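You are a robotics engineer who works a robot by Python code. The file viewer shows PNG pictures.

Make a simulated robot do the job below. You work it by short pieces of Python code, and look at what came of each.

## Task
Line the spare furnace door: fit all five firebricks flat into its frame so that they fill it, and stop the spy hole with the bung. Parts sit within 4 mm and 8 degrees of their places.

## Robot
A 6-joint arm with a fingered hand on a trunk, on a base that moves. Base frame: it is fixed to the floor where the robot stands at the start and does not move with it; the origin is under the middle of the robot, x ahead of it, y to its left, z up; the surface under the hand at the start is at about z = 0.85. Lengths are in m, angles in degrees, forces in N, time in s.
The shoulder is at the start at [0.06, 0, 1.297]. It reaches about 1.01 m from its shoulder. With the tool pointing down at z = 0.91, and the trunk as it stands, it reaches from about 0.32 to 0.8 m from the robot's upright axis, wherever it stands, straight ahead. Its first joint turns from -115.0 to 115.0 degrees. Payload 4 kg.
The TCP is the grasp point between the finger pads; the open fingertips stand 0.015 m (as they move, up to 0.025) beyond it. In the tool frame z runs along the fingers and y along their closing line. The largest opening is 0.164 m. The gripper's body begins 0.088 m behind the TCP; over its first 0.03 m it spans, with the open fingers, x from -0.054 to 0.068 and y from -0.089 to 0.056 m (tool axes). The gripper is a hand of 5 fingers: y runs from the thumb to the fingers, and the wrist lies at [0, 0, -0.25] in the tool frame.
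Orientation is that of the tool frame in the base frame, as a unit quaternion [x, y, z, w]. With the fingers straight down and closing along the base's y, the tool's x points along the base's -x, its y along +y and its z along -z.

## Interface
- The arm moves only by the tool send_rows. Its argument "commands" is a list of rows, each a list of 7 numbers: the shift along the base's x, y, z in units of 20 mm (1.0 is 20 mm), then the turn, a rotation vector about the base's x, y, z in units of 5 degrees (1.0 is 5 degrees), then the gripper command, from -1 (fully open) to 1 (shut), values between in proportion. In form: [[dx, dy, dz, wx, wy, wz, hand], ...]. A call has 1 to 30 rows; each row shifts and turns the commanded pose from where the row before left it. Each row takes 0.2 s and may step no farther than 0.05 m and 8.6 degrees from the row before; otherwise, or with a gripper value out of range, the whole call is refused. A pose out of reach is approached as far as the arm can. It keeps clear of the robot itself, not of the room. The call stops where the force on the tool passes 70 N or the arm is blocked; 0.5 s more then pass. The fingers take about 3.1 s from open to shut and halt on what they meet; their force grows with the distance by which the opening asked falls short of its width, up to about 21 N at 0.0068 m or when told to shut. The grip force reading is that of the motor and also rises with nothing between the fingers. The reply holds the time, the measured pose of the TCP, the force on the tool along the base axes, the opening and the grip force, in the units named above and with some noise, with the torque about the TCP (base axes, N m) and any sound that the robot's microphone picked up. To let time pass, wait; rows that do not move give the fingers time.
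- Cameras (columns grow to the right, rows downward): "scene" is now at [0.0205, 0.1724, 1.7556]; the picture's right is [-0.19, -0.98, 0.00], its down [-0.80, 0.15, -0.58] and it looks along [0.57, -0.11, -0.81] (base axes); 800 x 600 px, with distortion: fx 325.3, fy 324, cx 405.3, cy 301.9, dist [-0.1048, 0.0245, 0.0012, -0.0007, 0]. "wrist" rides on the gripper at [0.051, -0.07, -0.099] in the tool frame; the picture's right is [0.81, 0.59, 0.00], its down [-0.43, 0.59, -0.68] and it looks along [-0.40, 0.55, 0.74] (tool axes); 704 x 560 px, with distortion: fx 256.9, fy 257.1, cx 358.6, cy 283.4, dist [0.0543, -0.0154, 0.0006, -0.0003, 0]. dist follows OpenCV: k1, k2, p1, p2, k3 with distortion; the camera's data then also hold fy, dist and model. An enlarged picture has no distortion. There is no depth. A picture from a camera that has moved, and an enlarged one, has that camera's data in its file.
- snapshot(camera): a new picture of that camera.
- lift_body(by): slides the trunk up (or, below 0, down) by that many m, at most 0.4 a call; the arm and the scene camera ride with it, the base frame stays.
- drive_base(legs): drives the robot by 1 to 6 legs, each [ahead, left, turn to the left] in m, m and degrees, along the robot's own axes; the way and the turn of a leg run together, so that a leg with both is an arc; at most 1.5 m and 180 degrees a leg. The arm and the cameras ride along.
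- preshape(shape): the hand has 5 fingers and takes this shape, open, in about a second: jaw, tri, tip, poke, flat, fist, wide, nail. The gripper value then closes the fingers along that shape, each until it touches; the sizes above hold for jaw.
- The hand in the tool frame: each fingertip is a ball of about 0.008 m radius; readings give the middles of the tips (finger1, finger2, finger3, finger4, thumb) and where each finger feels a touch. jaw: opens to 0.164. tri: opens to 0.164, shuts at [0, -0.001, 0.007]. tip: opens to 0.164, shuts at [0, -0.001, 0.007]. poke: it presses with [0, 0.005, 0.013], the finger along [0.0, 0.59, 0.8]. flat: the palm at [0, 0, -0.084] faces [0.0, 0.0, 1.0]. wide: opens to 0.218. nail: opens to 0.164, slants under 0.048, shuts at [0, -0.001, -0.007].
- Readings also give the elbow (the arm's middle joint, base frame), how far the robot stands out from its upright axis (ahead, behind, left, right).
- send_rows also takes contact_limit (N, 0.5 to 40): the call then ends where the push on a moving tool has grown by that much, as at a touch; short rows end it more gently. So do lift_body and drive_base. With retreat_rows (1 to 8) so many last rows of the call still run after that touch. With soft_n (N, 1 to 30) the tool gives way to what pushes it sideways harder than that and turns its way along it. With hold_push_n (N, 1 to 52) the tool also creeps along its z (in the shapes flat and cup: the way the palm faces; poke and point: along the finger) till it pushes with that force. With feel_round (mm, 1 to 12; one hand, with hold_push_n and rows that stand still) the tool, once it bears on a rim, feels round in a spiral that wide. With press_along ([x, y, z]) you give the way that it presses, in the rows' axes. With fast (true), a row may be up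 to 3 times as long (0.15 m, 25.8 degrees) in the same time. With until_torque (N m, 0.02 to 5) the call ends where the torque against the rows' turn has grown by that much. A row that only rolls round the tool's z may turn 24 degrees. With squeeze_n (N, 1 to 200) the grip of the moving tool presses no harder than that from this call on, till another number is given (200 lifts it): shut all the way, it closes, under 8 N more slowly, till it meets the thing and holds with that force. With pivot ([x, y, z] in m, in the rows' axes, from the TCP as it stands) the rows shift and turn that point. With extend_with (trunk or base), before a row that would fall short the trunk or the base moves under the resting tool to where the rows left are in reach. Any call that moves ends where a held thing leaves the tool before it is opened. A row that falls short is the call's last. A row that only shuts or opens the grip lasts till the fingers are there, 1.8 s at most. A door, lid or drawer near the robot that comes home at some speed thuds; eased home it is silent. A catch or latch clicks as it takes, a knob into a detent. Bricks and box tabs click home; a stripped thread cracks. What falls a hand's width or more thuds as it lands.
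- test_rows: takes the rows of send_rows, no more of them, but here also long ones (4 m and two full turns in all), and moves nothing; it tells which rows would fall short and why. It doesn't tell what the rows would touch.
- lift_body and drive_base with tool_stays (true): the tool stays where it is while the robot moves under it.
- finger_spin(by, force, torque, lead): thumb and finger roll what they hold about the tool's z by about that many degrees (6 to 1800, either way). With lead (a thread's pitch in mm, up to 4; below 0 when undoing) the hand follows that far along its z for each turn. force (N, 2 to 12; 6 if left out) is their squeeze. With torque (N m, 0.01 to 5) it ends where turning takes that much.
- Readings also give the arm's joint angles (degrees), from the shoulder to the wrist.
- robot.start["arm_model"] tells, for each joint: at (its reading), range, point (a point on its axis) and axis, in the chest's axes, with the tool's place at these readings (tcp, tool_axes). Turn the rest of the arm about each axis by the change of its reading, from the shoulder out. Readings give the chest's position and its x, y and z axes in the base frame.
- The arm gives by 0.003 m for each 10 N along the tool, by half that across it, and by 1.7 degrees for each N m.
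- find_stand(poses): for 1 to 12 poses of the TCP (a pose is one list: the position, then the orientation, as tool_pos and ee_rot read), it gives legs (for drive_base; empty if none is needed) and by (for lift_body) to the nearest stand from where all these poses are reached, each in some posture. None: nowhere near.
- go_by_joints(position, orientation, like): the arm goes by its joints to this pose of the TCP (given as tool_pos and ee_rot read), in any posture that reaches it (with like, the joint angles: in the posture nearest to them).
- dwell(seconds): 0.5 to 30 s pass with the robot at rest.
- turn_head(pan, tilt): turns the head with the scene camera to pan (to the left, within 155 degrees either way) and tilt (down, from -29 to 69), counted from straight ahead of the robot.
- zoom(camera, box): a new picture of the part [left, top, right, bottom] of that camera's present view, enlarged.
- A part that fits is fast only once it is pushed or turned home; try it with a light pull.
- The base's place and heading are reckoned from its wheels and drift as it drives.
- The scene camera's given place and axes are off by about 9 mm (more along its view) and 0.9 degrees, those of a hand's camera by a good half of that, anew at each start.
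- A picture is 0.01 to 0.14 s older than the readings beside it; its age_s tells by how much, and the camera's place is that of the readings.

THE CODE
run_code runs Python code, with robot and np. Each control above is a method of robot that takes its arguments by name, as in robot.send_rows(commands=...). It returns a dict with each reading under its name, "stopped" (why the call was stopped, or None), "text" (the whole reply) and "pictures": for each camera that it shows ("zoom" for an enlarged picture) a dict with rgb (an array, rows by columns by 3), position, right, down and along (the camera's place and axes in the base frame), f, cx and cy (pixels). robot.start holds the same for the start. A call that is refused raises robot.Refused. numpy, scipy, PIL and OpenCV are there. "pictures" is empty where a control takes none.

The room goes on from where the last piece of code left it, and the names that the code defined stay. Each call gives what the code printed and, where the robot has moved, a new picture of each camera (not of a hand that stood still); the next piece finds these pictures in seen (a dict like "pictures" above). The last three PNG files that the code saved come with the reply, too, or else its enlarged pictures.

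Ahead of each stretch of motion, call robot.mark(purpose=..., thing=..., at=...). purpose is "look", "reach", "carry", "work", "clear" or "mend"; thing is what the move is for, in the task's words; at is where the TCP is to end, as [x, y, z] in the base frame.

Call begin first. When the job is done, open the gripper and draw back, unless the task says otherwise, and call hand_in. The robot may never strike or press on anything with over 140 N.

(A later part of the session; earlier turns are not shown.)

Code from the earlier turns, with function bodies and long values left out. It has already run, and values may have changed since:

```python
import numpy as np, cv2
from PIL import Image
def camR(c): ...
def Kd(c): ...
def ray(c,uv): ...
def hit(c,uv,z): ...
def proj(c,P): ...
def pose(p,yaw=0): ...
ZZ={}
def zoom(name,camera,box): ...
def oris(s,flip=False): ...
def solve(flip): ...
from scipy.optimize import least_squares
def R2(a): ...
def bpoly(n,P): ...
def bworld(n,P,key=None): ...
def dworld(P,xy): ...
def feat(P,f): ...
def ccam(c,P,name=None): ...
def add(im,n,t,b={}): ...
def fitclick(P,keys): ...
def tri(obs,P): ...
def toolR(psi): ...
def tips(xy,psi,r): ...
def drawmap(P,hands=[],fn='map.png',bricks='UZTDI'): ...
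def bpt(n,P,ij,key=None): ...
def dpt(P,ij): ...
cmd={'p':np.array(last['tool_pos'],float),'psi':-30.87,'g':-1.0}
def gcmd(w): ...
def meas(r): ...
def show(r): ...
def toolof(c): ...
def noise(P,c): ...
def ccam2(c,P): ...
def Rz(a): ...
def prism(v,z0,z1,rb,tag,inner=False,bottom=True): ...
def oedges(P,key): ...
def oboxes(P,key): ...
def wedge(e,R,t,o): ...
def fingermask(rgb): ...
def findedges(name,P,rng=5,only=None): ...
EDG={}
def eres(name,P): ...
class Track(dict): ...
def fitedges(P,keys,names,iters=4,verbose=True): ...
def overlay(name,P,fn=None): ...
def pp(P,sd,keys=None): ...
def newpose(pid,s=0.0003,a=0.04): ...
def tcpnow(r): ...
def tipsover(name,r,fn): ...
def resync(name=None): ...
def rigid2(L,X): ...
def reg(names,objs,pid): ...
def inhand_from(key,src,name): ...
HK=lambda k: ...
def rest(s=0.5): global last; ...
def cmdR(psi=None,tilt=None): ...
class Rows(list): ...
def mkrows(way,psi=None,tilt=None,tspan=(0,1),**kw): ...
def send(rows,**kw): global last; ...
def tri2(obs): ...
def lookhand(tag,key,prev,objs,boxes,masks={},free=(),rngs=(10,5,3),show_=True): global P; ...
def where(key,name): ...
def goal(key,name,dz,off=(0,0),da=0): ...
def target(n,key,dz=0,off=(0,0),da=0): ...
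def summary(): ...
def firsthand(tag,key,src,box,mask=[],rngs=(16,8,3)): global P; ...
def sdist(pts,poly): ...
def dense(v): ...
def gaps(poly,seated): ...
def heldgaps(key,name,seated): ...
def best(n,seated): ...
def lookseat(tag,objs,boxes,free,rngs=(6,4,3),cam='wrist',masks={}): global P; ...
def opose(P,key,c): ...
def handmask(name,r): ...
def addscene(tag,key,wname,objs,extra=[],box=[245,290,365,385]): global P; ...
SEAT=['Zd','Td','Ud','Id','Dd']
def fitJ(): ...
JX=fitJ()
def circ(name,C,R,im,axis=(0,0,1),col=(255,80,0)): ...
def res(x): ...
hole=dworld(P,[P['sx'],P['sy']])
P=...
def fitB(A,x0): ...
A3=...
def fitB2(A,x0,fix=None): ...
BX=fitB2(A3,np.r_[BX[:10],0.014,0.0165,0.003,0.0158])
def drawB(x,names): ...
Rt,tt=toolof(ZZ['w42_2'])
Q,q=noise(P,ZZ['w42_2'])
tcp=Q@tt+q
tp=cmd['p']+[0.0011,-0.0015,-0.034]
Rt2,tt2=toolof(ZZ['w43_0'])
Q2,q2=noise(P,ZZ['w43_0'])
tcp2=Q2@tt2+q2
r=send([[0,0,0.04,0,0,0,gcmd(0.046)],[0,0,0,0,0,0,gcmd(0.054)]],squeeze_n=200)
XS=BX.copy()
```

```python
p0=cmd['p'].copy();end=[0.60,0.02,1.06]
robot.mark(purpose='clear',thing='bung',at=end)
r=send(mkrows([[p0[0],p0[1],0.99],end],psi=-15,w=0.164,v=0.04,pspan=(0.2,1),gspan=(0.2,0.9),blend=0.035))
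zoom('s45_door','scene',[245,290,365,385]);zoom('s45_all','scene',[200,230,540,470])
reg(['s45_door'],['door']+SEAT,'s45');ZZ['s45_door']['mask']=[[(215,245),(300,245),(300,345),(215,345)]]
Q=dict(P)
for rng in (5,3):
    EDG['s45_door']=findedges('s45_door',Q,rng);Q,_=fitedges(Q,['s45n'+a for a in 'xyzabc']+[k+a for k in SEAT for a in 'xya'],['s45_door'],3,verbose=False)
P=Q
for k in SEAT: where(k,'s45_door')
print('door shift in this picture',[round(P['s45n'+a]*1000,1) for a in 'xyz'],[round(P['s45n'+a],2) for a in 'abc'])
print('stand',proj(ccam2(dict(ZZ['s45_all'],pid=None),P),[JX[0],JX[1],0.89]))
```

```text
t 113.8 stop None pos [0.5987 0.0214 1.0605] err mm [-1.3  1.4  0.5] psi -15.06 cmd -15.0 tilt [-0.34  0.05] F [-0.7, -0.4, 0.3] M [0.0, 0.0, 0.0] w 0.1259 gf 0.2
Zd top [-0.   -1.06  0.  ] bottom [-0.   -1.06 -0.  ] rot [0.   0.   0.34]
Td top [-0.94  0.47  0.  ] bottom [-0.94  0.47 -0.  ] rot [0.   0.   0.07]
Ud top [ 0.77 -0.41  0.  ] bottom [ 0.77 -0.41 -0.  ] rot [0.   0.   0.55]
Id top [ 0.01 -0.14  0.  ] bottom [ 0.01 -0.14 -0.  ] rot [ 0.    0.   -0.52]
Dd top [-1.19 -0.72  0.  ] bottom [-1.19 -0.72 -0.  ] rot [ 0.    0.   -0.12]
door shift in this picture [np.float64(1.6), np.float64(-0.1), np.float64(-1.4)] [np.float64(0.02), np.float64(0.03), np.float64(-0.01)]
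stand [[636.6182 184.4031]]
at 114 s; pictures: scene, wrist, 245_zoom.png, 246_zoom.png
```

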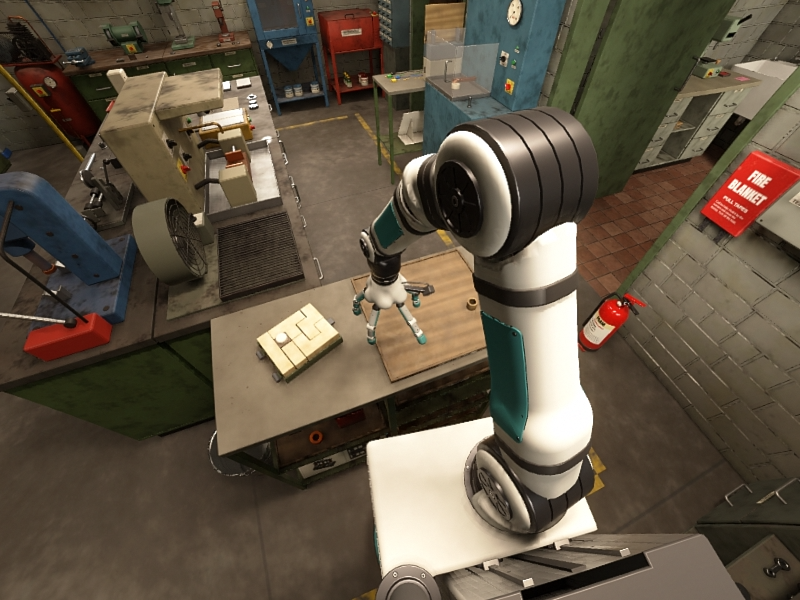

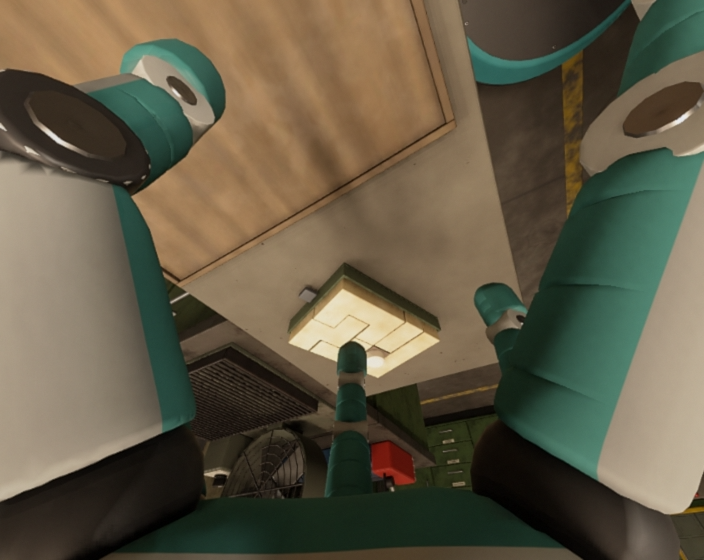

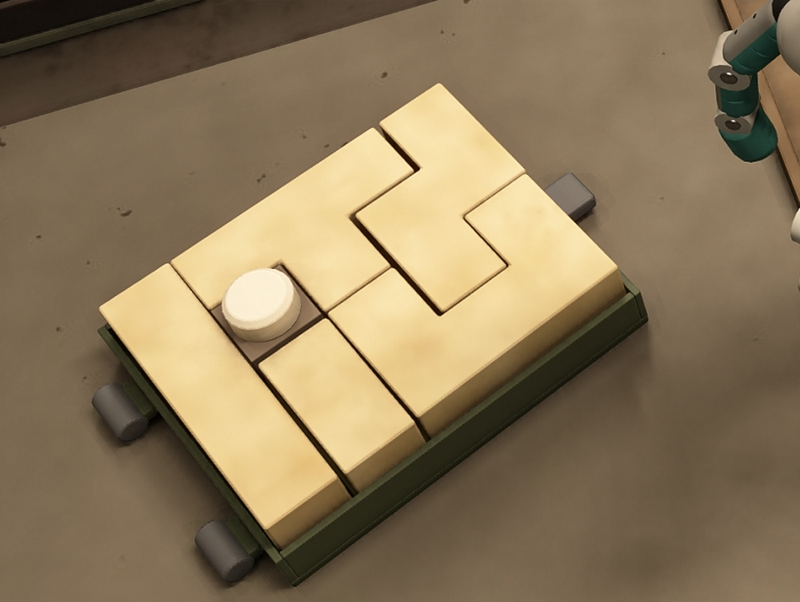

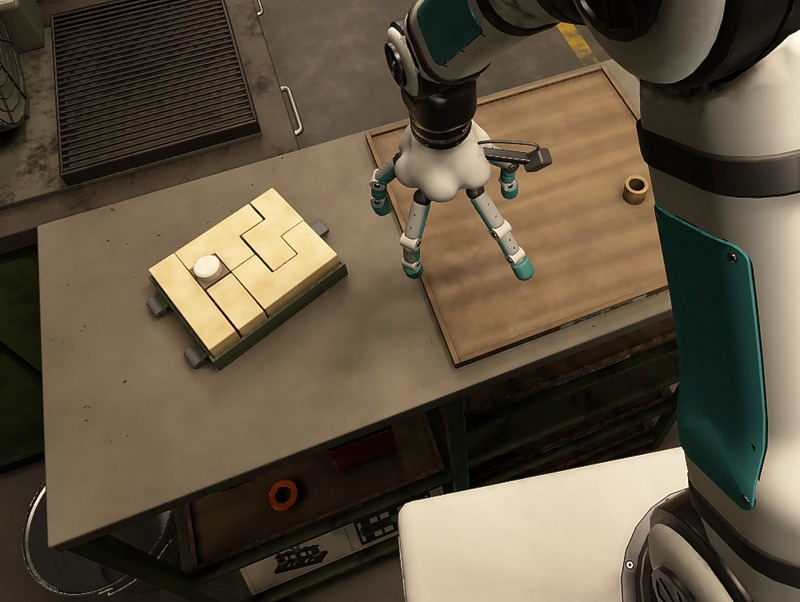

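Request:
hand_in()

```text
Handed in.
```

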